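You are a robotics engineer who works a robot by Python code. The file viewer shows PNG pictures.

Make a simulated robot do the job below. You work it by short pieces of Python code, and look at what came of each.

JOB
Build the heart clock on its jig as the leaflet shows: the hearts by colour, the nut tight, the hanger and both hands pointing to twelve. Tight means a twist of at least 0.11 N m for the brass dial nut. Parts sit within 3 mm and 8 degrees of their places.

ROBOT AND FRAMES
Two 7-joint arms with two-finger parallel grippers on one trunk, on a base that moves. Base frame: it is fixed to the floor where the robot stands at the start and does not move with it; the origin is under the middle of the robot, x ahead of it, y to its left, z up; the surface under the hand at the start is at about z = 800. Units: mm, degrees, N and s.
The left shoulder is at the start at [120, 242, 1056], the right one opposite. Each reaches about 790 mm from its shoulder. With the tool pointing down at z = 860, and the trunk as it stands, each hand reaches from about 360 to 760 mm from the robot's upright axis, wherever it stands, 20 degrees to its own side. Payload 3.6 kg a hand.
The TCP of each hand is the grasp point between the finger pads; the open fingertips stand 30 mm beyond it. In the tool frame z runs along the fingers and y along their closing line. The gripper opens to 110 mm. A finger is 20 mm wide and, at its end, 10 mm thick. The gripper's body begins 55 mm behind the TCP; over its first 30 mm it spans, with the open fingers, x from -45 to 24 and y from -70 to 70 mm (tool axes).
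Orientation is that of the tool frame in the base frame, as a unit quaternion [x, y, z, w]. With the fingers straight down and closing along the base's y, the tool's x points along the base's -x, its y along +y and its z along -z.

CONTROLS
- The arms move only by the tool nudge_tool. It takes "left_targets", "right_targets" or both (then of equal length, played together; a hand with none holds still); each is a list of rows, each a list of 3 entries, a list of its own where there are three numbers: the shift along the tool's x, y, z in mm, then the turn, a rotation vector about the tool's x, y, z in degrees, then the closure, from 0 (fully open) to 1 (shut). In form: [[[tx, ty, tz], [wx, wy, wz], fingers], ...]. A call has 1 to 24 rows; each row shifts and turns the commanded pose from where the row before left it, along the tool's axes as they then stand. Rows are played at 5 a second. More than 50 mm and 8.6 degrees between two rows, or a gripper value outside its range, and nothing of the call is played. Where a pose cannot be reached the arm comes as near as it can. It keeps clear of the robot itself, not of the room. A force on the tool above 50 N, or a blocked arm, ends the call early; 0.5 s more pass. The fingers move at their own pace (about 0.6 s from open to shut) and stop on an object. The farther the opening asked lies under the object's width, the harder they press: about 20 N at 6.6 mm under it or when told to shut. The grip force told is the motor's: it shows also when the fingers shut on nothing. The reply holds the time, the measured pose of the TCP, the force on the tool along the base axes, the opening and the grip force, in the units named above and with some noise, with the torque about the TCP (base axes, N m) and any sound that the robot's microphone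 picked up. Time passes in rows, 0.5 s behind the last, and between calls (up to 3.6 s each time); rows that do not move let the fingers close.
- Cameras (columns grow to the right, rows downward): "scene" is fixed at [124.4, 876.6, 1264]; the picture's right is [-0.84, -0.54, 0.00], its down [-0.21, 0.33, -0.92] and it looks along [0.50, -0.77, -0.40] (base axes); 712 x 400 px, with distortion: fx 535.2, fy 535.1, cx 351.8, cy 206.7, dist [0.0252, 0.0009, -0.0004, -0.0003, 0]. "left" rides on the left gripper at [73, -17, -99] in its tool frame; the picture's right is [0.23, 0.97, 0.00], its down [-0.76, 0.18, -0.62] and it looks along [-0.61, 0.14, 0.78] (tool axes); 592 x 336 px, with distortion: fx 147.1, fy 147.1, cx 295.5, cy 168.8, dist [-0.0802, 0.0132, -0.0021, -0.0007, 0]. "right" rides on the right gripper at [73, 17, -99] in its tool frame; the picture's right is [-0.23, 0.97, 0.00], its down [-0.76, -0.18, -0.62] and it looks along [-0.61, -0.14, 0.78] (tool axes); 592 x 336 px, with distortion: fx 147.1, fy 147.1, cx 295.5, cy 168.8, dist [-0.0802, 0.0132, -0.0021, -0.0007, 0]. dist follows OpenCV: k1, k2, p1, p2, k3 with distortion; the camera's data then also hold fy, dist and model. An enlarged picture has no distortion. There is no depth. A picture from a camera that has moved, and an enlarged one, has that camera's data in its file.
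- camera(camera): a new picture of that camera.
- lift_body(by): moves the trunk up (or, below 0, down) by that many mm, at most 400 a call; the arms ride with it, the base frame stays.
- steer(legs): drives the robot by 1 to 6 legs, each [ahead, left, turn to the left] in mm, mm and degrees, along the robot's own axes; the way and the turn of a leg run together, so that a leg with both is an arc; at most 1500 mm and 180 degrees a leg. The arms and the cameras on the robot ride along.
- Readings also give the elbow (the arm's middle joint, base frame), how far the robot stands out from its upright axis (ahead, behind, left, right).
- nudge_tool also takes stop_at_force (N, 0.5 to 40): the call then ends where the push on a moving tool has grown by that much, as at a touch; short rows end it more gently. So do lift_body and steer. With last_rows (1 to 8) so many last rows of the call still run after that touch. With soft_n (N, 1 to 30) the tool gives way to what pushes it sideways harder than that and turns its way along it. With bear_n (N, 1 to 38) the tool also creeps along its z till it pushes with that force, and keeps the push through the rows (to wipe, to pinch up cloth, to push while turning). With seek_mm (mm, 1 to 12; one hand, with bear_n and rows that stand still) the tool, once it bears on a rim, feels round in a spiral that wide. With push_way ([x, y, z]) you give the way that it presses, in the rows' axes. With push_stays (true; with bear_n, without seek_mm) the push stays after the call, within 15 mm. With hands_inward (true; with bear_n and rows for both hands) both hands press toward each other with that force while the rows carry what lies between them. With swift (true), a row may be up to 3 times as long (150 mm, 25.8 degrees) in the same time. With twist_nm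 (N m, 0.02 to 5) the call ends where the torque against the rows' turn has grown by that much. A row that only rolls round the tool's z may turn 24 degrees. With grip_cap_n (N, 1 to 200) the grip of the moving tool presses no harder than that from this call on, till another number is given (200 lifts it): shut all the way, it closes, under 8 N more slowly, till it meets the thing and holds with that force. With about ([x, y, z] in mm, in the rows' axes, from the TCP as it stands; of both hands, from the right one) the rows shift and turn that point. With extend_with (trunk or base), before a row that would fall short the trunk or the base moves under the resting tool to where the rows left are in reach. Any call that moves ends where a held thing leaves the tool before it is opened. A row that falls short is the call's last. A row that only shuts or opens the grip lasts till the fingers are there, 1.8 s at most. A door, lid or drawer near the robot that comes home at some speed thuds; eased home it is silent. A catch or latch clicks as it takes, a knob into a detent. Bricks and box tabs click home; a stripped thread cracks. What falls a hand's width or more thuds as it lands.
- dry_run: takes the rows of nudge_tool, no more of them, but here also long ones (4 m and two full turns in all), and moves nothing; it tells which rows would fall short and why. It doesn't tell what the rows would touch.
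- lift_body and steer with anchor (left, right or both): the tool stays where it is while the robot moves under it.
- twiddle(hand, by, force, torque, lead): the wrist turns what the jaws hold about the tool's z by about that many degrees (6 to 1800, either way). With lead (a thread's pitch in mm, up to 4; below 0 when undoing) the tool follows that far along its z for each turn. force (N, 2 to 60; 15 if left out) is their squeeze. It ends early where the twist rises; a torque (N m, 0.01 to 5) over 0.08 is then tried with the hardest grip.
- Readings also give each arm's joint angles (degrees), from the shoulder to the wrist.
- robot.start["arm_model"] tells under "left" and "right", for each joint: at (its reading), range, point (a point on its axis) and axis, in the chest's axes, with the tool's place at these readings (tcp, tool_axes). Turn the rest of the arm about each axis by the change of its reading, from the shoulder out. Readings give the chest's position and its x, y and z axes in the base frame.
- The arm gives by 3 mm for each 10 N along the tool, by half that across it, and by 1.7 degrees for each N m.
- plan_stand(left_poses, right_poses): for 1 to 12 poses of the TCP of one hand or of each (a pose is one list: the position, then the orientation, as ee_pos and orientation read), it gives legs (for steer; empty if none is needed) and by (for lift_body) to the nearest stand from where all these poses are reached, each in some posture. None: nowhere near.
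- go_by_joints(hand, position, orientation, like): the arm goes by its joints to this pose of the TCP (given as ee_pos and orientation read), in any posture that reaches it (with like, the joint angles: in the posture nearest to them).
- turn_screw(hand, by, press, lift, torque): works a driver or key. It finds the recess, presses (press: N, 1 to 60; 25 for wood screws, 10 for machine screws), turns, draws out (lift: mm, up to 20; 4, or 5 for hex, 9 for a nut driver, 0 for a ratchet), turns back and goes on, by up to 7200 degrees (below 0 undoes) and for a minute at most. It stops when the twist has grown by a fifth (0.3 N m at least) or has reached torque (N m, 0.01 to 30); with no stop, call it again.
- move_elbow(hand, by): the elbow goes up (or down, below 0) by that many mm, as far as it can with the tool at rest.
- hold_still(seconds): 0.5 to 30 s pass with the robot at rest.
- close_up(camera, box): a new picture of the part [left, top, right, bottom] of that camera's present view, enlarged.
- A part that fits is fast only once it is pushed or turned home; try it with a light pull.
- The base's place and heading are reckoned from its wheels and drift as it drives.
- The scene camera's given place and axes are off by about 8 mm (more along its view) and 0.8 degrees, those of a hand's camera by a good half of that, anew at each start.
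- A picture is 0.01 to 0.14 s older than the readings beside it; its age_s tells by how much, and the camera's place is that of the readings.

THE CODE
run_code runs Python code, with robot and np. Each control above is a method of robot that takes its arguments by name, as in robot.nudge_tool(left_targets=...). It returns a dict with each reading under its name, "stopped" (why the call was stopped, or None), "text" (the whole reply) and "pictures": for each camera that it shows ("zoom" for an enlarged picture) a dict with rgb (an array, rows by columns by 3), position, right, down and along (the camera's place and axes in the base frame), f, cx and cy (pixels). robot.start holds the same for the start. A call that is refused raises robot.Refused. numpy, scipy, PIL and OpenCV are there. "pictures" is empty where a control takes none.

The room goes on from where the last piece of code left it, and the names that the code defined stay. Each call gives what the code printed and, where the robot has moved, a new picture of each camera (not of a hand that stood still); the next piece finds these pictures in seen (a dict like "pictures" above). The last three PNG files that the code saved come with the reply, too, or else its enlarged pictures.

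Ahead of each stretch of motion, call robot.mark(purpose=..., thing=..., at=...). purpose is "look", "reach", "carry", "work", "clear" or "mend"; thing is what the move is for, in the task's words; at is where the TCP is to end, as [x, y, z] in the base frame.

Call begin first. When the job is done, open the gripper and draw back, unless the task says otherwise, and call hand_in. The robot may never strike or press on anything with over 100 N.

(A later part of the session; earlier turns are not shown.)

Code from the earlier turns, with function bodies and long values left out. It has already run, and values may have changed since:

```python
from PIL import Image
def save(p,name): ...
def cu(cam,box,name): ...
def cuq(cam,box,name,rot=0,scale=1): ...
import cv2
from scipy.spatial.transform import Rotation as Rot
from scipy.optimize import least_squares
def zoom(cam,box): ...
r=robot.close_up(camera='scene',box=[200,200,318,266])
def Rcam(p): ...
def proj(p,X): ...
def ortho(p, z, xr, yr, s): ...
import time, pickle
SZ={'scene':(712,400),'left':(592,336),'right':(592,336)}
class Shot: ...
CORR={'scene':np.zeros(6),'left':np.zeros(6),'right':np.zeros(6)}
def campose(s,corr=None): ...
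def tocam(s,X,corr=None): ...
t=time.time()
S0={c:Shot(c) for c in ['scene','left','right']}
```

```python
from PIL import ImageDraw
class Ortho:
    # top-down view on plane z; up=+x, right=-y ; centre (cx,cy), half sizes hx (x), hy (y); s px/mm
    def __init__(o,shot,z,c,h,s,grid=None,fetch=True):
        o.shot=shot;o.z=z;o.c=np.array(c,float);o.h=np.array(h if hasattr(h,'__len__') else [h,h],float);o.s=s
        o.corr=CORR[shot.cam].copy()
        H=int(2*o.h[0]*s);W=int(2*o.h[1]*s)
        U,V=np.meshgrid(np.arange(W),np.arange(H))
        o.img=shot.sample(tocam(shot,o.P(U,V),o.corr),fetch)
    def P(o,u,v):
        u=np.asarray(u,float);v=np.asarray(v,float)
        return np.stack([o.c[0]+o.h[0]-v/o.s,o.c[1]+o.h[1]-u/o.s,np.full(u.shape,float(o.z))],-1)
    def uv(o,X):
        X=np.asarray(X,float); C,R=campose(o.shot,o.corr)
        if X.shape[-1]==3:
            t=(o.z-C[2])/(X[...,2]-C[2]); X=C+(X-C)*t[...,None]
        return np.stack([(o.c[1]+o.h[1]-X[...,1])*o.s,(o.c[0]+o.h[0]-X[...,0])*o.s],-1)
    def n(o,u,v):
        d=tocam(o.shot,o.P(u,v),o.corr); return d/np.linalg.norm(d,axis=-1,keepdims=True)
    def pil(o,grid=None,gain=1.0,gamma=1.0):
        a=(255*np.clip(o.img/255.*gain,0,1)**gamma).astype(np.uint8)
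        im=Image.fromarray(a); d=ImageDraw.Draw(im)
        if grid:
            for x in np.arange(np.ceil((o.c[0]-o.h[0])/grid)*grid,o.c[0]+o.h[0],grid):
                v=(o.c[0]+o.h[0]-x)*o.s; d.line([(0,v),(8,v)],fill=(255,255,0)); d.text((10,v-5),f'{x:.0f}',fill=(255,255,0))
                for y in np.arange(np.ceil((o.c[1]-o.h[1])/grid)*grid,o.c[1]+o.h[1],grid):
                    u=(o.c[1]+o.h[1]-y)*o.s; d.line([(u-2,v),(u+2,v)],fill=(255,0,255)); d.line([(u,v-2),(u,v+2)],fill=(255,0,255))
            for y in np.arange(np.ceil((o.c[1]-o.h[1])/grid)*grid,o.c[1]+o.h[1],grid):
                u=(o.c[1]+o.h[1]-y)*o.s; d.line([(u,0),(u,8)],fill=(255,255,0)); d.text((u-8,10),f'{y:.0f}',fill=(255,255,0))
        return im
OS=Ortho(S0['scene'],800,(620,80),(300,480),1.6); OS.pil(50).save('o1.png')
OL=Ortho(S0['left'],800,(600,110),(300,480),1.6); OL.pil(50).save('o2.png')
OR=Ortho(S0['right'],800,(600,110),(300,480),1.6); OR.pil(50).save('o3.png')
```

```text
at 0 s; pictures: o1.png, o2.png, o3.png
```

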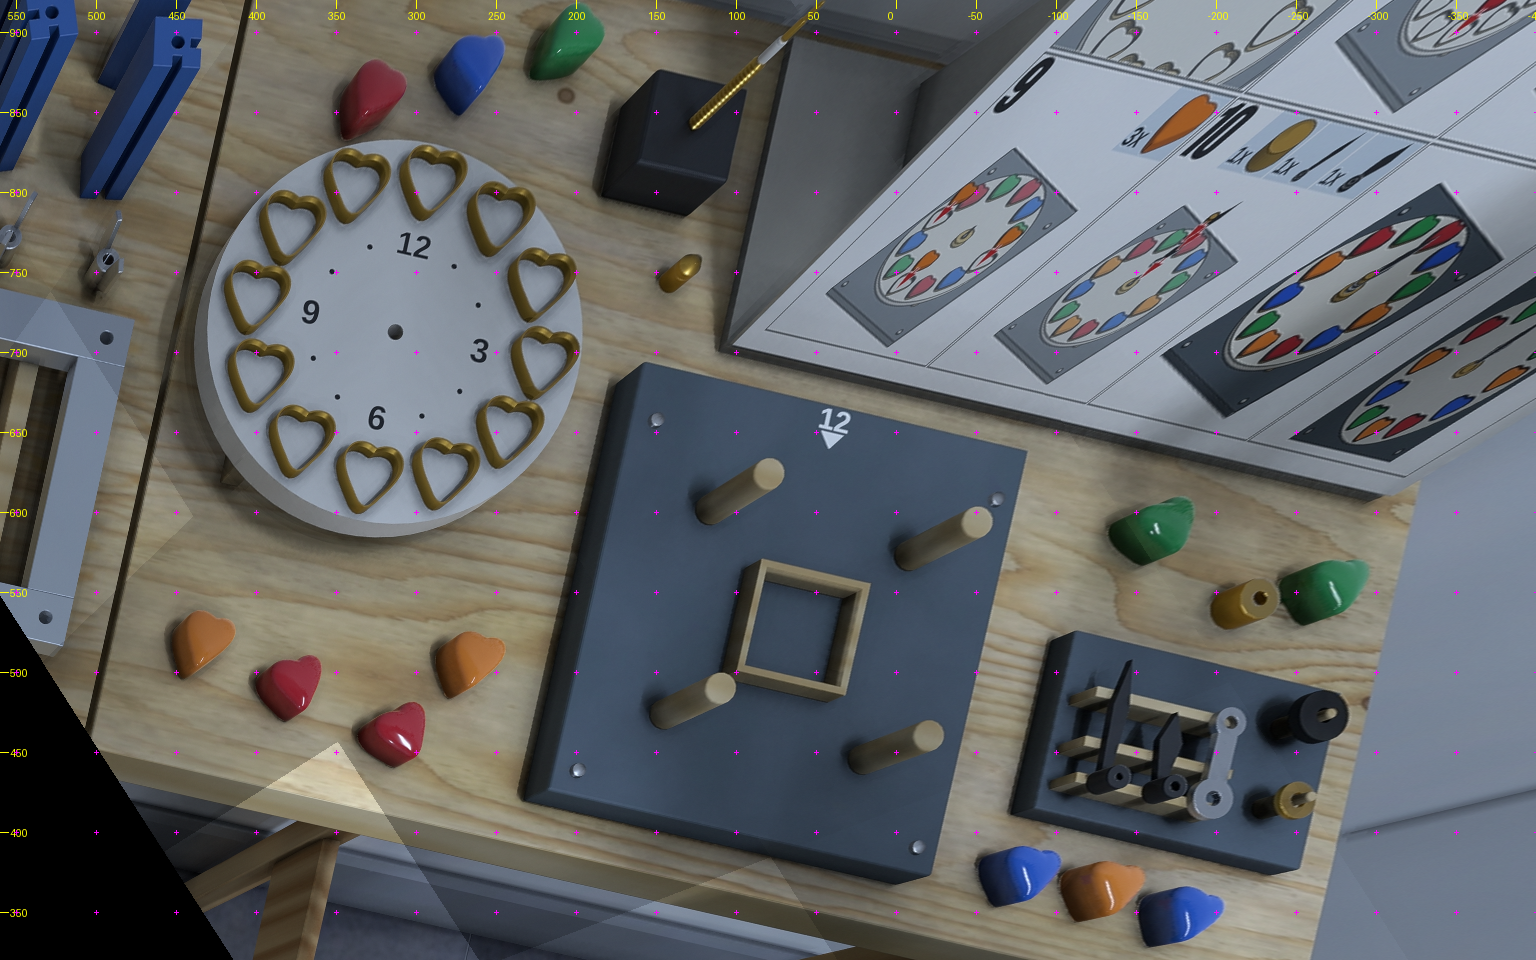

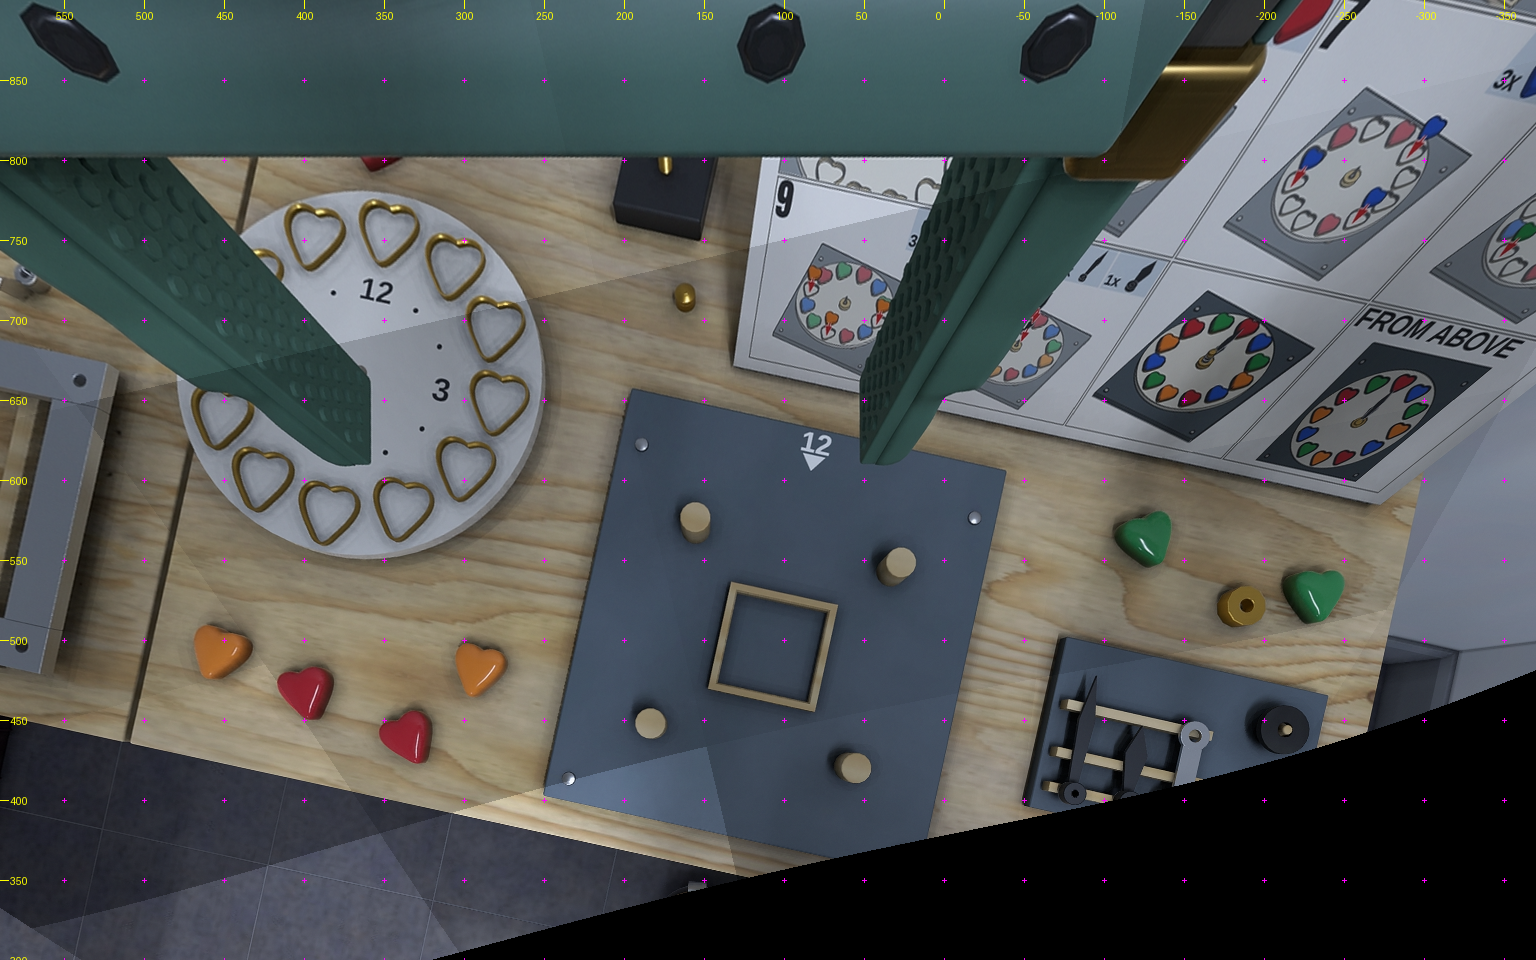

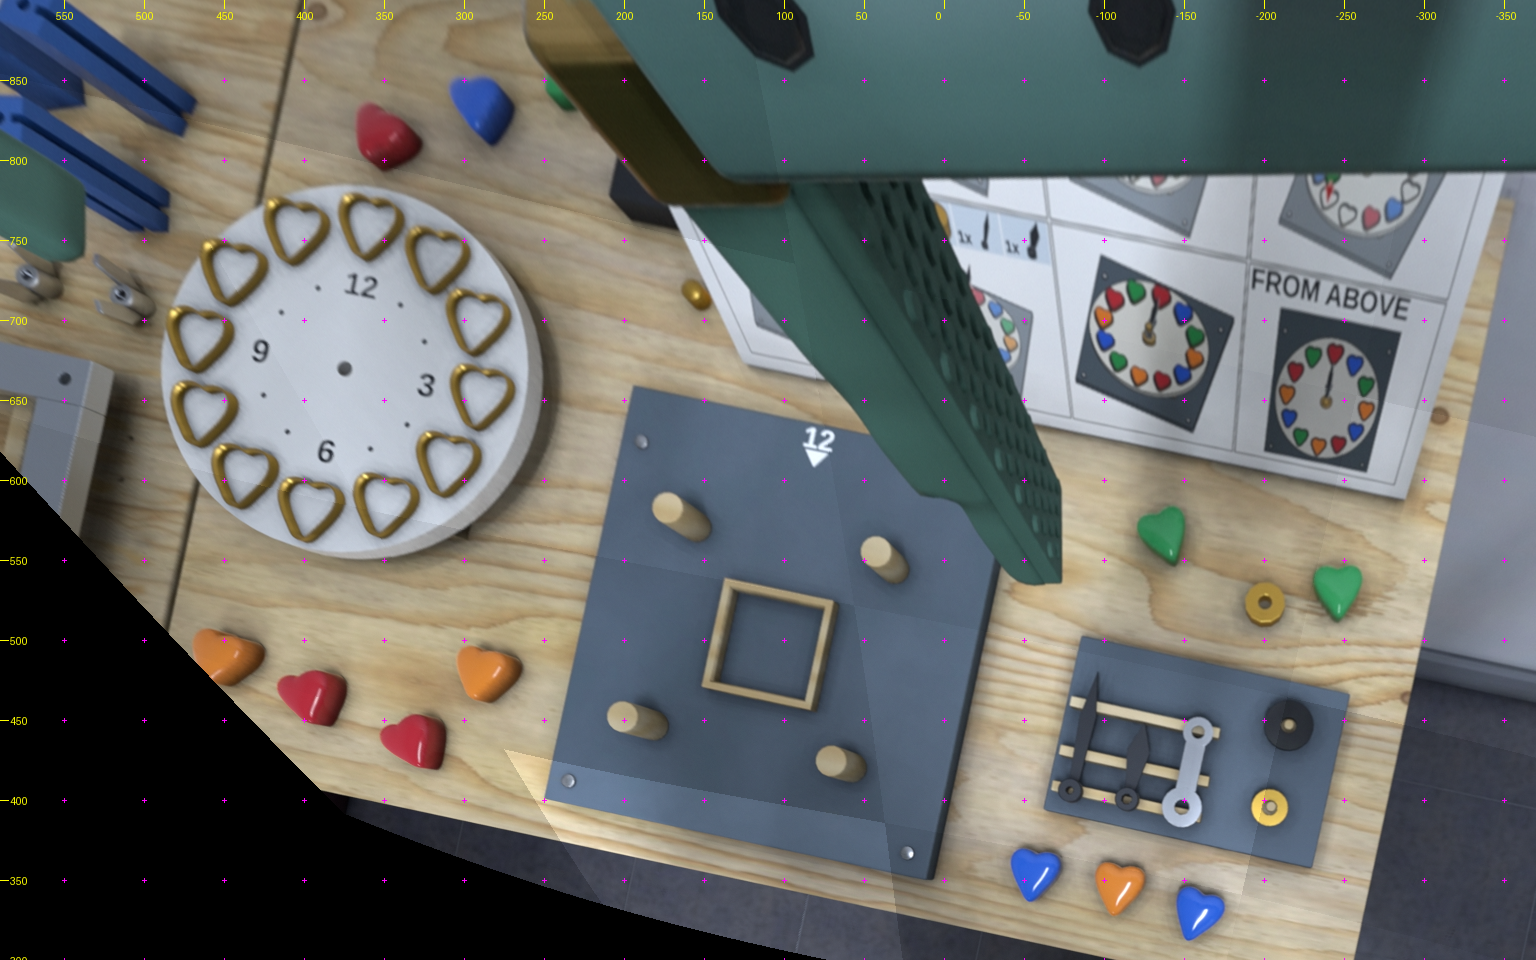

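```python
OBS=[]  # (shot, name, unit dir in cam frame, sigma rad)
def addobs(o,d,sig=0.0012):
    for k,(u,v) in d.items(): OBS.append((o.shot,k,o.n(u,v),sig))
addobs(OS,dict(jFL=(645,362),jFR=(1027,451),jNR=(931,874),sFL=(657,420),sFR=(997,499),sNR=(918,847),sNL=(578,770),arrow=(829,448),
 pFL=(769,473),pFR=(977,522),pNR=(929,735),pNL=(721,688),fFL=(762,560),fFR=(870,584),fNR=(845,694),fNL=(737,669),
 dhole=(395,332),d1=(454,266),d2=(478,305),d4=(459,391),d5=(422,416),d7=(337,397),d8=(313,358),d10=(332,271),d11=(370,246),
 nut=(1260,598),rpeg=(1327,715),hs=(1231,721),hb=(1212,798),mh=(1119,776),hh=(1175,785),mt=(1131,660),tFL=(1077,631),g1=(107,338),g2=(45,617)),0.0006)
addobs(OL,dict(jFL=(632,389),jFR=(1006,470),jNL=(544,795),sFL=(641,444),sFR=(974,518),sNL=(568,778),arrow=(812,471),
 pFL=(695,517),pFR=(901,562),pNR=(856,768),pNL=(650,723),fFL=(731,582),fFR=(837,605),fNR=(814,711),fNL=(708,688),
 d11=(333,293),d1=(415,310),d2=(439,346),d4=(422,428),d5=(385,452),nut=(1246,605),rpeg=(1287,730),hs=(1195,735),mh=(1075,793),mt=(1096,676),tFL=(1067,637),tFR=(1328,695),g1=(80,380),g2=(22,646)))
addobs(OR,dict(jFL=(634,386),jNL=(545,797),jNR=(928,878),sFL=(641,441),sNL=(568,780),sNR=(907,853),arrow=(814,468),
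 pFL=(667,508),pFR=(876,551),pNR=(831,761),pNL=(622,716),fFL=(725,578),fFR=(833,600),fNR=(811,709),fNL=(702,686),
 dhole=(344,368),d11=(318,288),d1=(400,305),d2=(424,341),d4=(407,424),d5=(370,449),d7=(287,431),d8=(263,395),d10=(281,312),
 nut=(1265,602),rpeg=(1289,724),hs=(1197,731),hb=(1181,807),mh=(1070,790),hh=(1127,798),mt=(1098,672),tFL=(1082,635),tFR=(1349,694),g1=(65,379)))
def tri(obs):
    A=np.zeros((3,3));b=np.zeros(3)
    for s,n in obs:
        C,R=campose(s); d=R.T@n; d/=np.linalg.norm(d); M=np.eye(3)-np.outer(d,d); A+=M;b+=M@C
    return np.linalg.solve(A,b)
LEVEL=[['jFL','jFR','jNR','jNL','arrow'],['sFL','sFR','sNR','sNL'],['pFL','pFR','pNR','pNL'],['fFL','fFR','fNR','fNL'],['dhole','d1','d2','d4','d5','d7','d8','d10','d11'],['g1','g2'],['tFL','tFR']]
PTS={}
FIX=[]  # (shot, world point, dir, sigma)
def BA(verbose=True):
    global PTS
    names=sorted({o[1] for o in OBS if sum(1 for q in OBS if q[1]==o[1])>=2})
    obs=[o for o in OBS if o[1] in names]; idx={n:i for i,n in enumerate(names)}
    X0=np.array([tri([(o[0],o[2]) for o in obs if o[1]==n]) for n in names])
    cams=['scene','left','right']
    pri={'scene':np.array([8,8,16,.8,.8,.8]),'left':np.array([3,3,5,.45,.45,.45]),'right':np.array([3,3,5,.45,.45,.45])}
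    shots=list({id(o[0]):o[0] for o in obs+FIX}.values())
    def res(p,det=False):
        co={c:p[6*i:6*i+6] for i,c in enumerate(cams)}; X=p[18:].reshape(-1,3)
        cp={id(s):campose(s,co[s.cam]) for s in shots}
        r=[]
        for s,n,d,sg in obs:
            C,R=cp[id(s)]; q=R@(X[idx[n]]-C); r.append((q/np.linalg.norm(q)-d)/sg)
        for s,P,d,sg in FIX:
            C,R=cp[id(s)]; q=R@(P-C); r.append((q/np.linalg.norm(q)-d)/sg)
        if det: return np.linalg.norm(np.array(r),axis=1)
        for L in LEVEL:
            z=np.array([X[idx[n],2] for n in L if n in idx])
            if len(z)>1: r.append((z-z.mean())/0.15)
        for c in cams: r.append(co[c]/pri[c])
        return np.concatenate(r)
    p0=np.concatenate([CORR[c] for c in cams]+[X0.ravel()])
    sol=least_squares(res,p0,loss='soft_l1',f_scale=2.0)
    for i,c in enumerate(cams): CORR[c]=sol.x[6*i:6*i+6].copy()
    PTS={n:sol.x[18:].reshape(-1,3)[idx[n]] for n in names}
    if verbose:
        e=res(sol.x,True); cov=np.linalg.inv(sol.jac.T@sol.jac); sd=np.sqrt(np.diag(cov))
        print('rms',np.sqrt((e**2).mean()),[((obs+FIX)[i][0].cam,(obs+FIX)[i][1],round(e[i],1)) for i in np.argsort(-e)[:6]])
        for i,c in enumerate(cams): print(c,CORR[c],'+-',sd[6*i:6*i+6])
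        return sd
sd=BA()
for i,n in enumerate(PTS): print(n,PTS[n],sd[18+3*i:21+3*i])
```

```text
rms 0.4087252157312995 [('scene', 'arrow', np.float64(1.3)), ('right', 'arrow', np.float64(1.2)), ('left', 'arrow', np.float64(1.0)), ('right', 'fFR', np.float64(0.8)), ('right', 'fNR', np.float64(0.7)), ('scene', 'tFL', np.float64(0.7))]
scene [ 2.73 18.59 -5.68  0.12  0.31 -0.72] +- [5.17 5.06 9.47 0.13 0.25 0.14]
left [-2.58  2.29 -5.25  0.01 -0.1  -0.22] +- [2.81 2.43 3.79 0.21 0.21 0.22]
right [ 1.57 -1.33  1.24 -0.05  0.04  0.23] +- [2.95 2.46 3.77 0.18 0.2  0.22]
arrow [605.72  78.87 804.91] [3.99 2.88 5.52]
d1 [697.74 321.82 815.5 ] [4.76 4.64 5.47]
d10 [693.9  393.68 815.5 ] [4.82 5.27 5.47]
d11 [708.23 371.64 815.5 ] [4.89 5.09 5.47]
d2 [675.79 307.18 815.5 ] [4.57 4.48 5.47]
d4 [626.04 317.56 815.49] [4.2  4.48 5.46]
d5 [611.18 339.71 815.51] [4.11 4.65 5.46]
d7 [621.72 389.74 815.5 ] [4.28 5.11 5.47]
d8 [643.8  404.3  815.51] [4.45 5.27 5.47]
dhole [659.67 355.83 815.48] [4.51 4.88 5.47]
fFL [534.07 129.23 811.41] [3.51 2.97 5.45]
fFR [520.32  63.84 811.4 ] [3.44 2.67 5.45]
fNL [469.02 143.39 811.41] [3.21 2.97 5.45]
fNR [454.92  77.82 811.39] [3.16 2.64 5.45]
g1 [654.54 524.91 815.08] [4.7  6.42 5.52]
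g2 [493.36 559.92 815.07] [3.92 6.58 5.52]
hb [ 394.76 -146.83  811.41] [3.18 2.87 5.53]
hh [ 399.74 -114.88  815.37] [3.15 2.71 5.48]
hs [ 440.54 -156.74  811.84] [3.3  2.94 5.52]
jFL [656.67 191.2  804.86] [4.38 3.57 5.52]
jFR [606.6  -43.41 804.88] [4.08 2.81 5.52]
jNL [402.51 245.79 804.89] [3.18 3.67 5.52]
jNR [352.42   9.85 804.86] [3.03 2.49 5.52]
mh [404.8  -80.72 815.35] [3.12 2.56 5.45]
mt [476.87 -96.58 810.72] [3.35 2.66 5.5 ]
nut [ 523.29 -198.31  800.93] [3.76 3.28 5.64]
pFL [568.58 151.42 826.19] [3.7  3.14 5.33]
pFR [542.41  29.32 826.19] [3.56 2.61 5.33]
pNL [446.69 177.6  826.21] [3.15 3.16 5.33]
pNR [420.34  55.77 826.21] [3.06 2.53 5.33]
rpeg [ 443.92 -212.26  813.23] [3.41 3.32 5.54]
sFL [621.36 185.31 806.23] [4.1  3.46 5.51]
sFR [576.06 -22.72 806.23] [3.85 2.73 5.51]
sNL [412.96 230.39 806.24] [3.14 3.53 5.51]
sNR [367.71  21.84 806.24] [3.03 2.5  5.5 ]
tFL [502.79 -84.52 801.  ] [3.47 2.65 5.6 ]
tFR [ 466.06 -250.34  801.  ] [3.57 3.64 5.6 ]
at 0 s; pictures: none, as the robot has not moved
```

```python
class Look:
    # pinhole view aimed at point P, half width hw mm at that distance, N px
    def __init__(o,shot,P,hw,N=800,up=(0,0,1),asp=1.0,fetch=True):
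        o.shot=shot;o.corr=CORR[shot.cam].copy()
        C,R=campose(shot,o.corr); P=np.array(P,float)
        z=P-C; dist=np.linalg.norm(z); z/=dist
        x=np.cross(z,up); x/=np.linalg.norm(x); y=np.cross(z,x)
        o.M=np.array([x,y,z])@R.T  # view<-cam
        o.f=N/2*dist/hw; o.W=N;o.H=int(N*asp); o.s=N/2/hw
        U,V=np.meshgrid(np.arange(o.W),np.arange(o.H))
        o.img=shot.sample(o.n(U,V),fetch)
    def n(o,u,v):
        u=np.asarray(u,float);v=np.asarray(v,float)
        d=np.stack([(u-o.W/2)/o.f,(v-o.H/2)/o.f,np.ones(u.shape)],-1)@o.M
        return d/np.linalg.norm(d,axis=-1,keepdims=True)
    def uv(o,X):
        q=tocam(o.shot,X)@o.M.T
        return np.stack([q[...,0]/q[...,2]*o.f+o.W/2,q[...,1]/q[...,2]*o.f+o.H/2],-1)
    def pil(o,gain=1.0,gamma=1.0):
        return Image.fromarray((255*np.clip(o.img/255.*gain,0,1)**gamma).astype(np.uint8))
def hit(o,u,v,z):
    C,R=campose(o.shot); d=R.T@o.n(u,v); return C+d*(z-C[2])/d[2]
def poly(im,o,X,col=(255,0,0),closed=True):
    uv=o.uv(np.array(X,float)); pts=[tuple(q) for q in uv]
    ImageDraw.Draw(im).line(pts+(pts[:1] if closed else []),fill=col)
def dots(im,o,X,col=(255,0,0),r=4):
    d=ImageDraw.Draw(im)
    for u,v in o.uv(np.atleast_2d(np.array(X,float))):
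        d.line([(u-r,v),(u+r,v)],fill=col); d.line([(u,v-r),(u,v+r)],fill=col)
def hcat(ims):
    W=sum(i.width for i in ims);H=max(i.height for i in ims); o=Image.new('RGB',(W,H));x=0
    for i in ims: o.paste(i,(x,0)); x+=i.width
    return o
def vcat(ims):
    W=max(i.width for i in ims);H=sum(i.height for i in ims); o=Image.new('RGB',(W,H));y=0
    for i in ims: o.paste(i,(0,y)); y+=i.height
    return o
def pose(r,h): return np.array(r[h+'_ee_pos'],float),Rot.from_quat(r[h+'_orientation']).as_matrix()
def fing(im,o,r,h,w=None):
    p,R=pose(r,h); w=r[h+'_grip_width']/2 if w is None else w/2
    for sg in (1,-1):
        T=lambda L:[p+R@np.array(q) for q in L]
        poly(im,o,T([(10,sg*w,30),(-10,sg*w,30),(-10,sg*(w+10),30),(10,sg*(w+10),30)]))
        poly(im,o,T([(10,sg*w,-20),(10,sg*w,30),(-10,sg*w,30),(-10,sg*w,-20)]),(255,255,0),False)
r0=robot.start
p,R=pose(r0,'left')
LSa=Look(S0['scene'],p+R@np.array([0,0,0]),60,900); im=LSa.pil(1.5); fing(im,LSa,r0,'left'); im.save('o1.png')
p,R=pose(r0,'right')
LSb=Look(S0['scene'],p+R@np.array([0,0,-20]),80,900); im=LSb.pil(1.5); fing(im,LSb,r0,'right'); im.save('o2.png')
ims=[];LF={}
for h in ['left','right']:
    p,R=pose(r0,h); row=[]
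    for sg in (1,-1):
        L=Look(S0[h],p+R@np.array([0,sg*58,15]),28,600,up=(1,0,0)); LF[h,sg]=L; im=L.pil(1.5); fing(im,L,r0,h); row.append(im)
    ims.append(hcat(row))
vcat(ims).save('o3.png')
```

```text
at 0 s; pictures: o1.png, o2.png, o3.png
```

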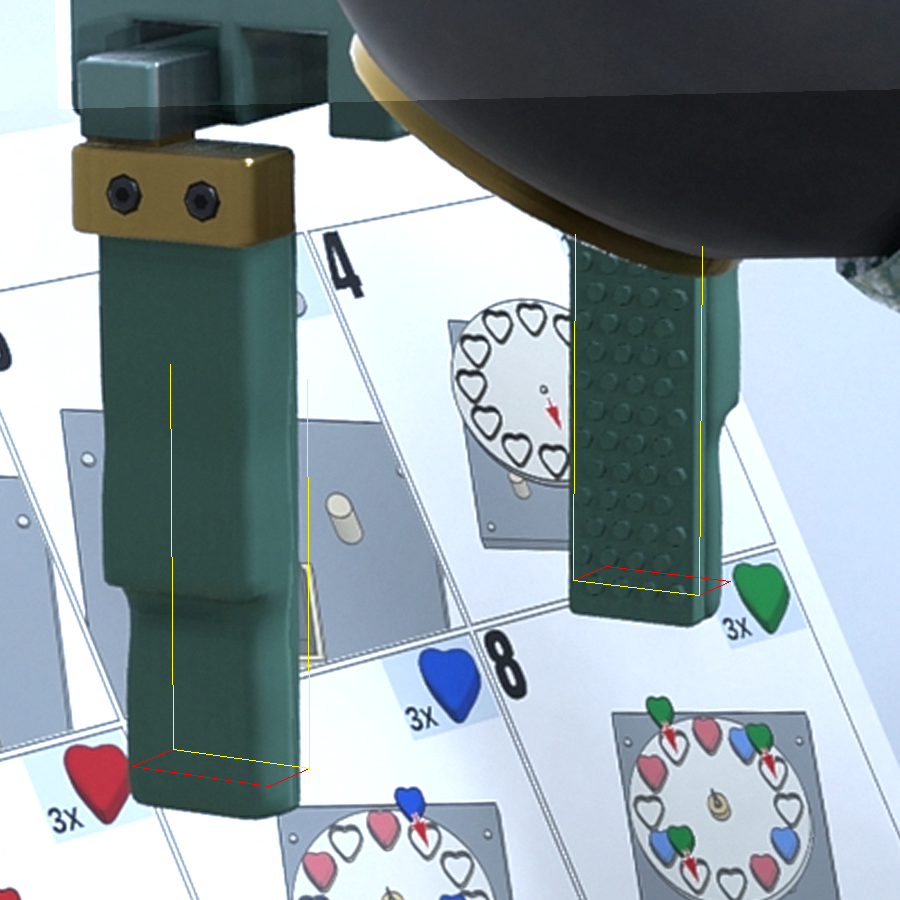

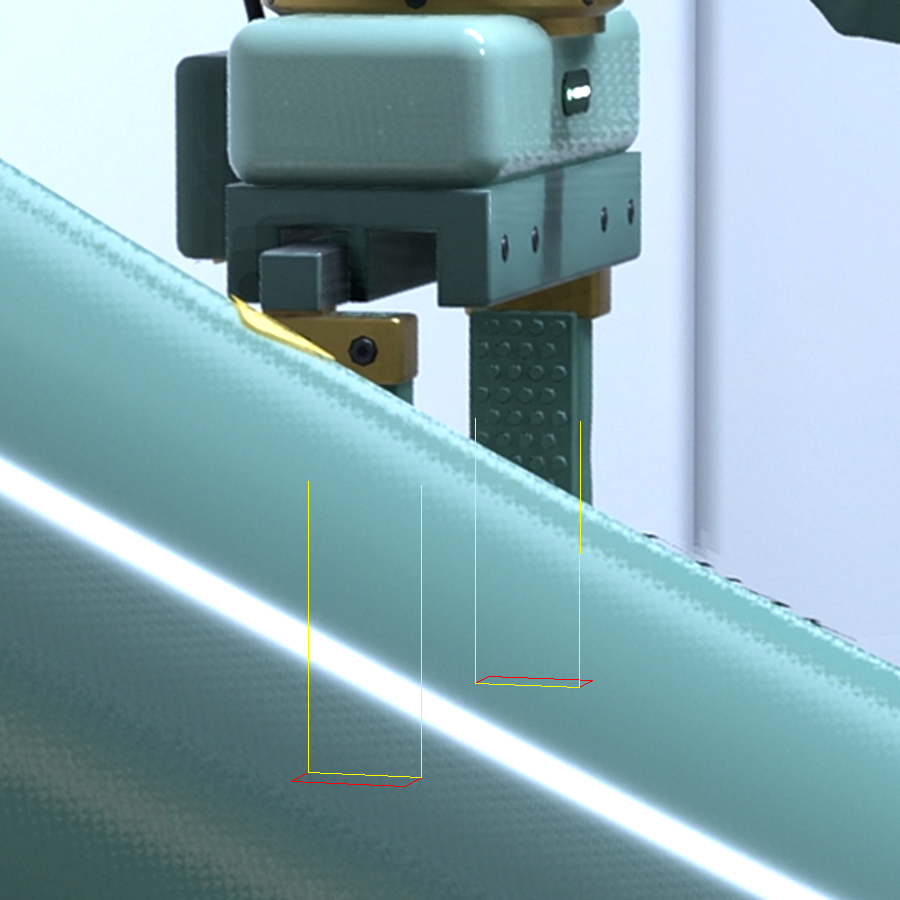

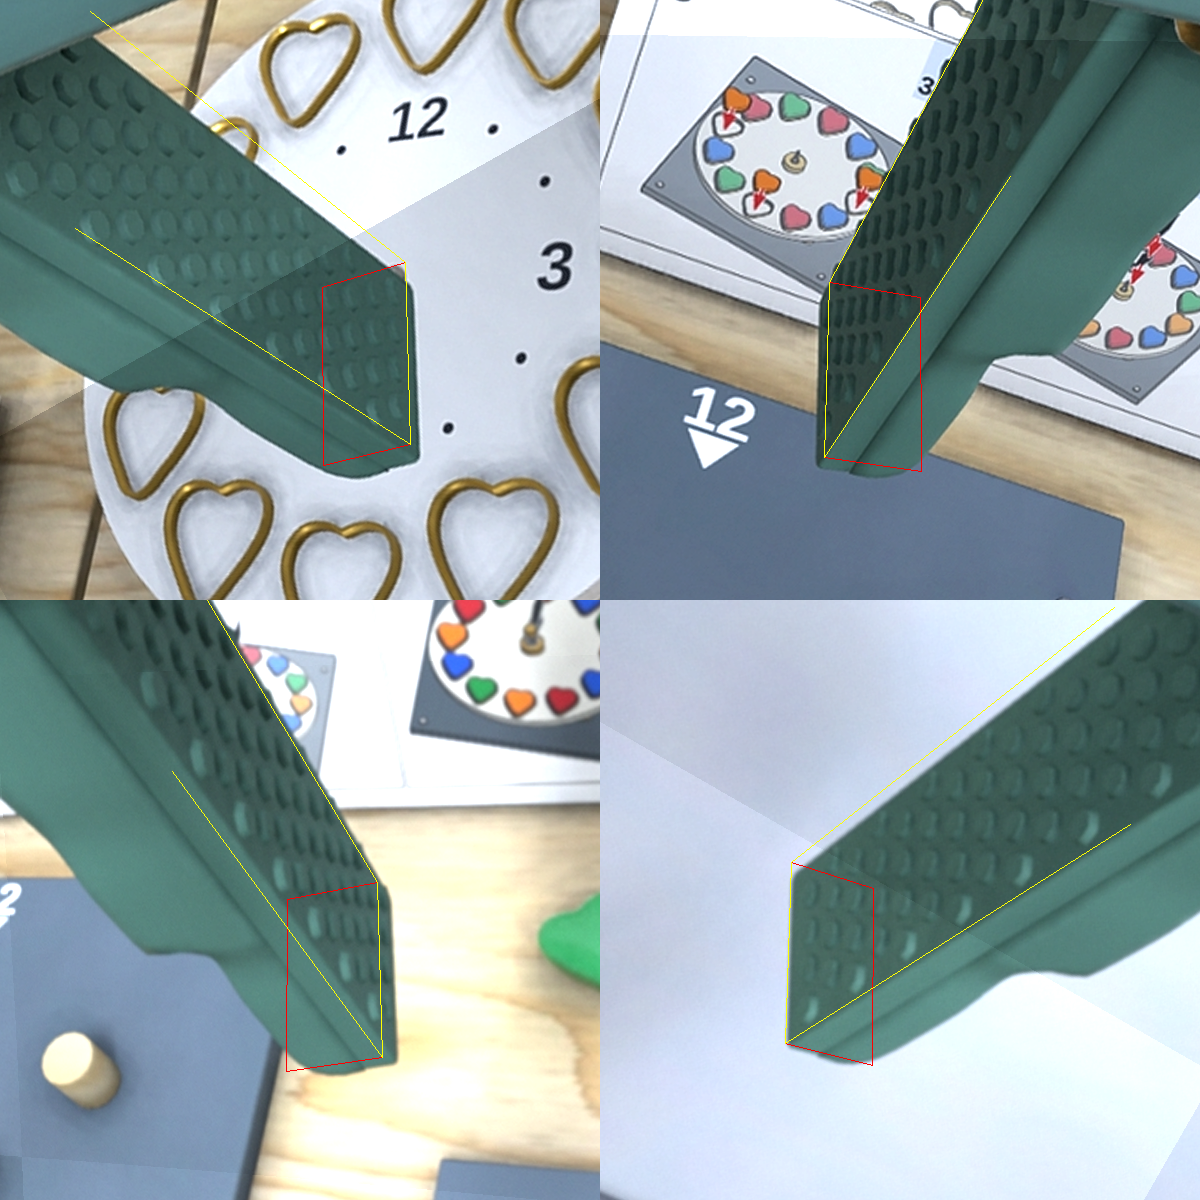

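```python
def addfix(o,r,h,tp,uv,sig):
    p,R=pose(r,h); FIX.append((o.shot,p+R@np.array(tp,float),o.n(*uv),sig))
FIX.clear()
addfix(LF['left',1],r0,'left',(-10,55,30),(413,284),0.003); addfix(LF['left',1],r0,'left',(10,55,30),(420,463),0.003)
addfix(LF['left',-1],r0,'left',(-10,-55,30),(221,296),0.003); addfix(LF['left',-1],r0,'left',(10,-55,30),(216,468),0.003)
addfix(LF['right',1],r0,'right',(-10,55,30),(390,297),0.003); addfix(LF['right',1],r0,'right',(10,55,30),(398,463),0.003)
addfix(LF['right',-1],r0,'right',(-10,-55,30),(191,277),0.003); addfix(LF['right',-1],r0,'right',(10,-55,30),(187,445),0.003)
addfix(LSa,r0,'left',(-10,65,30),(127,801),0.001); addfix(LSa,r0,'left',(-10,-55,30),(570,612),0.0007); addfix(LSa,r0,'left',(10,-55,30),(697,627),0.0007)
sd=BA()
for i,n in enumerate(PTS): print(n,PTS[n],sd[18+3*i:21+3*i])
```

```text
rms 0.5051898854028283 [('scene', 'arrow', np.float64(1.4)), ('right', array([ 403.5, -258.4, 1077.6]), np.float64(1.2)), ('right', 'arrow', np.float64(1.2)), ('left', array([ 497.99,  110.02, 1048.9 ]), np.float64(1.2)), ('right', array([ 423.5, -258.4, 1077.6]), np.float64(1.1)), ('right', array([ 423.5, -148.4, 1077.6]), np.float64(1.1))]
scene [ 1.41 13.15 -2.66  0.07  0.43 -0.62] +- [2.17 1.73 2.32 0.11 0.15 0.1 ]
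left [-2.81  4.09 -7.36 -0.06 -0.27 -0.08] +- [0.53 0.5  0.52 0.13 0.15 0.09]
right [ 2.65 -0.19 -0.76 -0.05 -0.02  0.44] +- [0.38 0.48 0.61 0.14 0.1  0.1 ]
arrow [605.22  78.22 809.91] [0.83 0.74 0.76]
d1 [697.66 319.6  820.62] [1.06 1.09 0.81]
d10 [694.14 391.17 820.62] [1.22 1.27 0.82]
d11 [708.29 369.13 820.62] [1.13 1.2  0.82]
d2 [675.75 305.1  820.61] [1.   1.03 0.81]
d4 [626.26 315.56 820.6 ] [0.92 0.97 0.81]
d5 [611.55 337.63 820.63] [0.93 0.99 0.81]
d7 [622.25 387.44 820.62] [1.09 1.14 0.82]
d8 [644.28 401.86 820.63] [1.14 1.19 0.82]
dhole [659.9  353.59 820.61] [1.12 1.17 0.81]
fFL [534.1  128.56 816.39] [0.7  0.64 0.71]
fFR [520.18  63.57 816.38] [0.68 0.61 0.71]
fNL [469.42 142.86 816.39] [0.66 0.6  0.71]
fNR [455.17  77.71 816.36] [0.63 0.59 0.71]
g1 [655.51 521.79 820.07] [1.31 1.4  1.  ]
g2 [495.16 556.97 820.05] [1.3  1.33 1.01]
hb [ 394.57 -145.57  816.27] [0.76 0.63 1.12]
hh [ 399.62 -113.84  820.23] [0.73 0.63 1.06]
hs [ 440.04 -155.56  816.66] [0.78 0.61 1.06]
jFL [656.36 189.8  809.88] [0.94 0.86 0.76]
jFR [605.69 -43.41 809.88] [0.94 0.95 0.77]
jNL [403.72 244.96 809.89] [0.85 0.8  0.77]
jNR [352.97  10.31 809.86] [0.68 0.78 0.76]
mh [404.77 -79.83 820.14] [0.67 0.59 0.93]
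mt [476.4  -95.87 815.55] [0.75 0.59 0.97]
nut [ 522.19 -197.17  805.83] [0.98 0.72 1.19]
pFL [568.5  150.5  831.09] [0.73 0.67 0.68]
pFR [542.02  29.14 831.08] [0.69 0.61 0.68]
pNL [447.33 176.95 831.12] [0.66 0.61 0.68]
pNR [420.69  55.89 831.1 ] [0.6  0.57 0.68]
rpeg [ 443.2  -210.74  818.06] [0.87 0.68 1.2 ]
sFL [621.17 184.05 811.27] [0.88 0.8  0.75]
sFR [575.34 -22.67 811.27] [0.88 0.89 0.75]
sNL [413.97 229.54 811.28] [0.76 0.7  0.75]
sNR [368.21  22.18 811.28] [0.67 0.77 0.75]
tFL [502.23 -83.96 805.93] [0.79 0.6  1.  ]
tFR [ 465.05 -248.65  805.93] [0.97 0.75 1.03]
at 0 s; pictures: none, as the robot has not moved
```

```python
LM=Look(S0['scene'],(790,172,830),55,1100); LM.pil(1.6,0.8).save('o1.png')
LT=Look(S0['scene'],(425,-150,812),105,1500,asp=0.6); LT.pil(1.6,0.8).save('o2.png')
LD=Look(S0['scene'],(660,354,812),140,1500,asp=0.62); LD.pil(1.4,0.8).save('o3.png')
```

```text
at 0 s; pictures: o1.png, o2.png, o3.png
```

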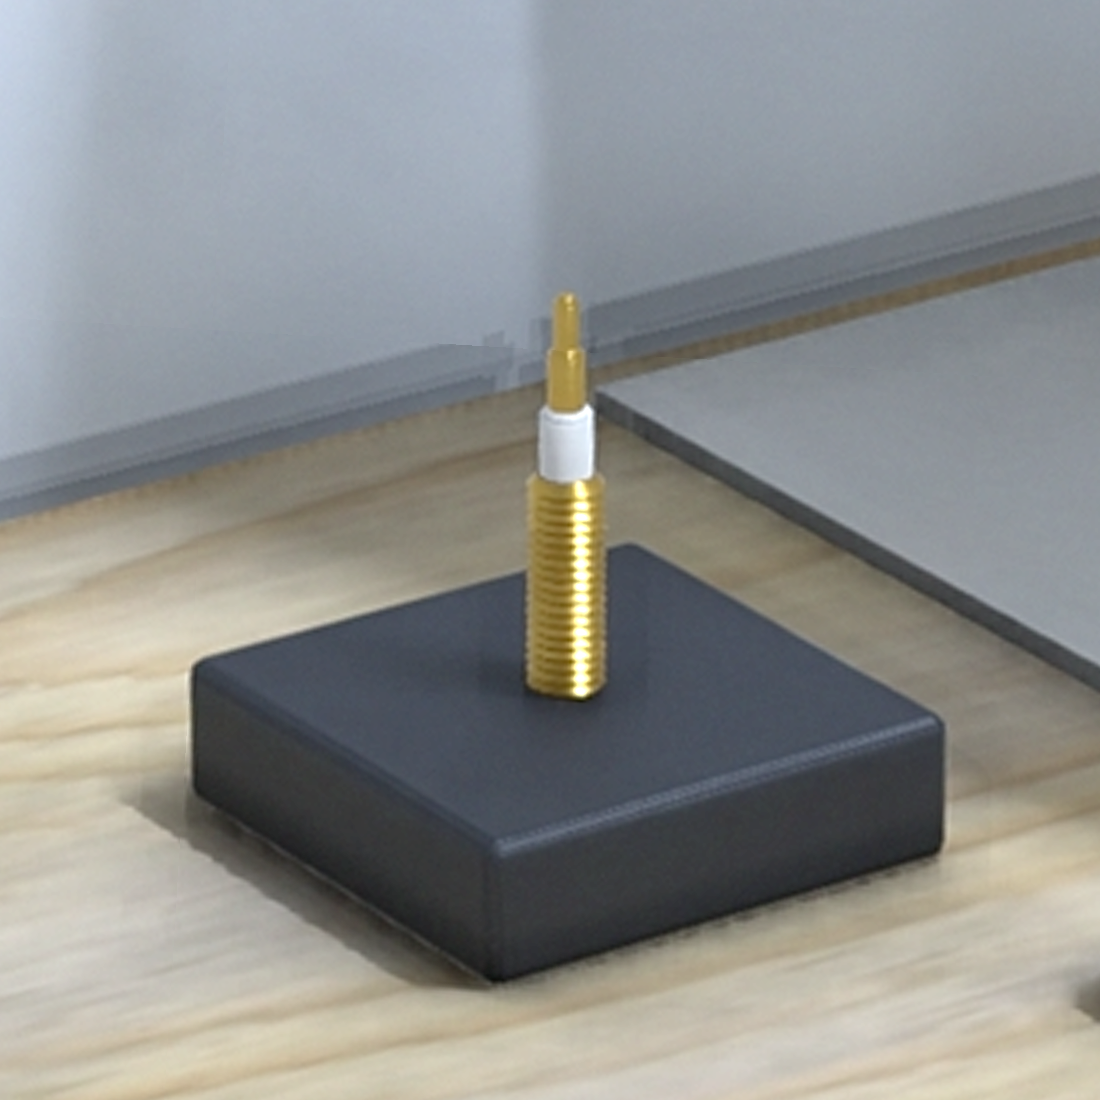

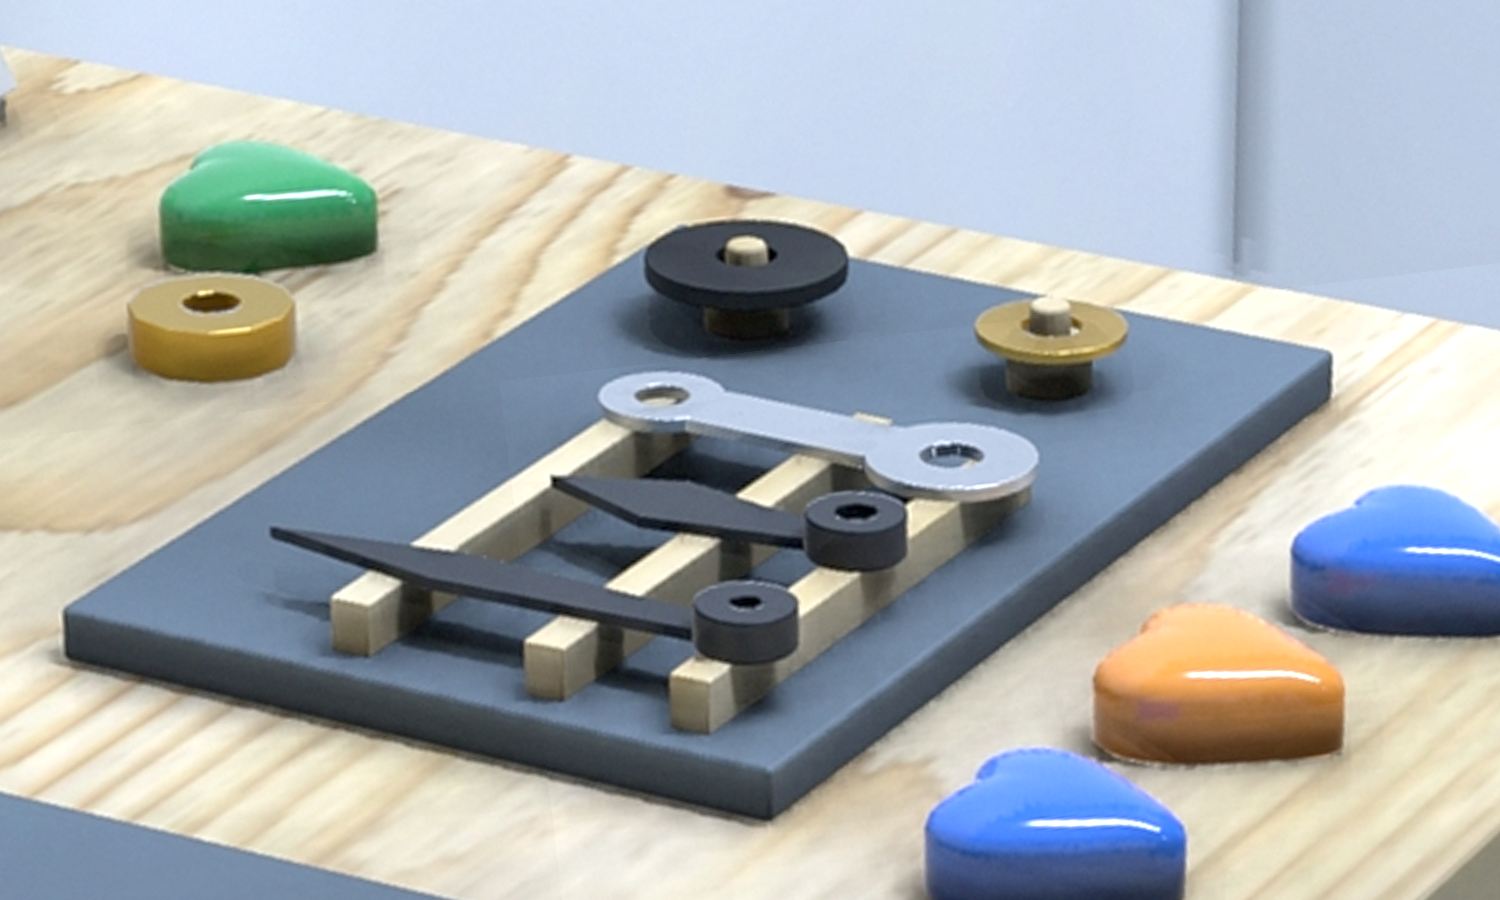

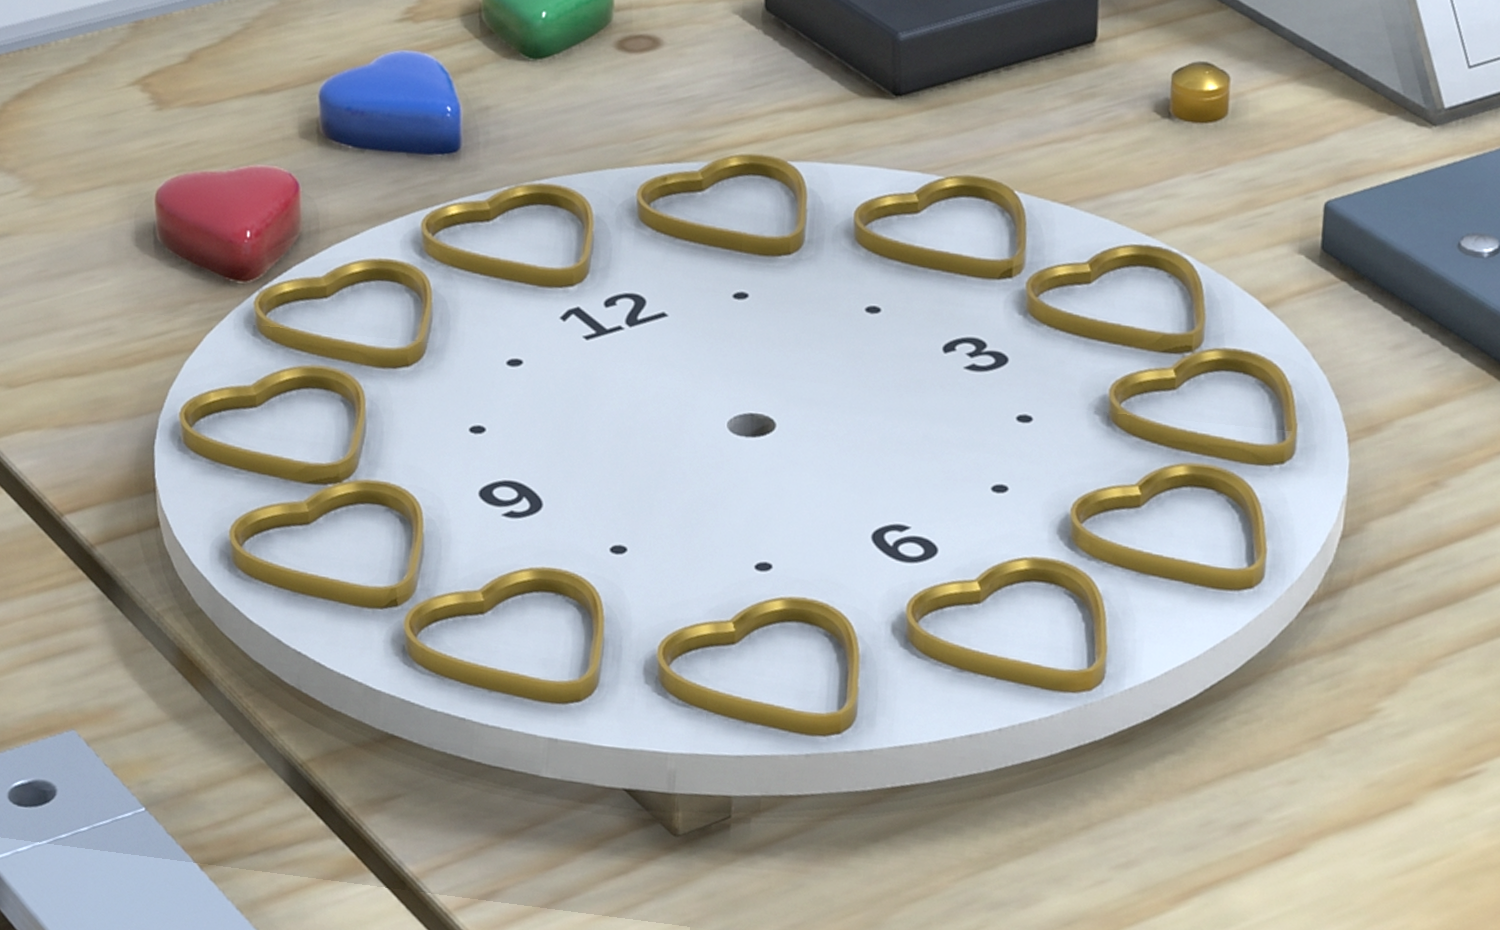

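```python
def height(o,u,v,xy):
    C,R=campose(o.shot); d=R.T@o.n(u,v); t=np.dot(np.array(xy)-C[:2],d[:2])/np.dot(d[:2],d[:2]); return C[2]+t*d[2]
# table height from jig corner
c=hit(LD,1324,204,809.9); print('jig corner',c,'bottom',height(LD,1323,249,c[:2]))
c=hit(LT,772,770,805.9); print('tray corner',c,'bottom',height(LT,772,819,c[:2]))
ZT=797.9
for nm,(a,b) in dict(L=((191,792),(191,664)),N=((498,984),(498,848)),R=((945,850),(945,722))).items():
    c=hit(LM,*a,ZT); print('mov',nm,c,height(LM,*b,c[:2]))
mc=(hit(LM,191,792,ZT)+hit(LM,945,850,ZT))/2; print(mc)
for v in (683,478,412,350,292): print(v,height(LM,566,v,mc[:2]))
print('px/mm',LM.s)
# dial
c=hit(LD,750,756,820.6); print(c,np.linalg.norm(c-PTS['dhole']),height(LD,750,796,c[:2]))
c=hit(LD,680,836,ZT); print('batten',c)
c=hit(LD,828,735,820.6); print('bezel',c,height(LD,828,714,c[:2]))
c=hit(LD,1200,108,ZT); print('cap',c,height(LD,1200,66,c[:2]))
OD=Ortho(S0['scene'],824.6,PTS['dhole'][:2],120,5); OD.pil(20,1.3).save('o1.png')
OD2=Ortho(S0['left'],824.6,PTS['dhole'][:2],120,5); OD2.pil(20,1.3).save('o2.png')
LL=Look(S0['scene'],(720,-20,900),330,1400,asp=0.75); LL.pil(1.3).save('o3.png')
```

```text
jig corner [656.27 191.29 809.9 ] bottom 799.4122878129534
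tray corner [395.37 -60.07 805.9 ] bottom 798.9029268877241
mov L [824.84 188.56 797.9 ] 812.2211530079433
mov N [770.87 199.7  797.9 ] 812.6509549713534
mov R [759.53 146.15 797.9 ] 812.0848445159954
[792.18 167.36 797.9 ]
683 813.2449140793237
478 835.751140328234
412 842.9176481745409
350 849.6150660600235
292 855.8501389038246
px/mm 10.0
[581.09 431.06 820.6 ] 110.50777452142167 812.6108912190668
batten [596.23 432.88 797.9 ]
bezel [576.5  417.38 820.6 ] 824.7786829007928
cap [719.95 156.09 797.9 ] 808.1384285400229
at 0 s; pictures: o1.png, o2.png, o3.png
```

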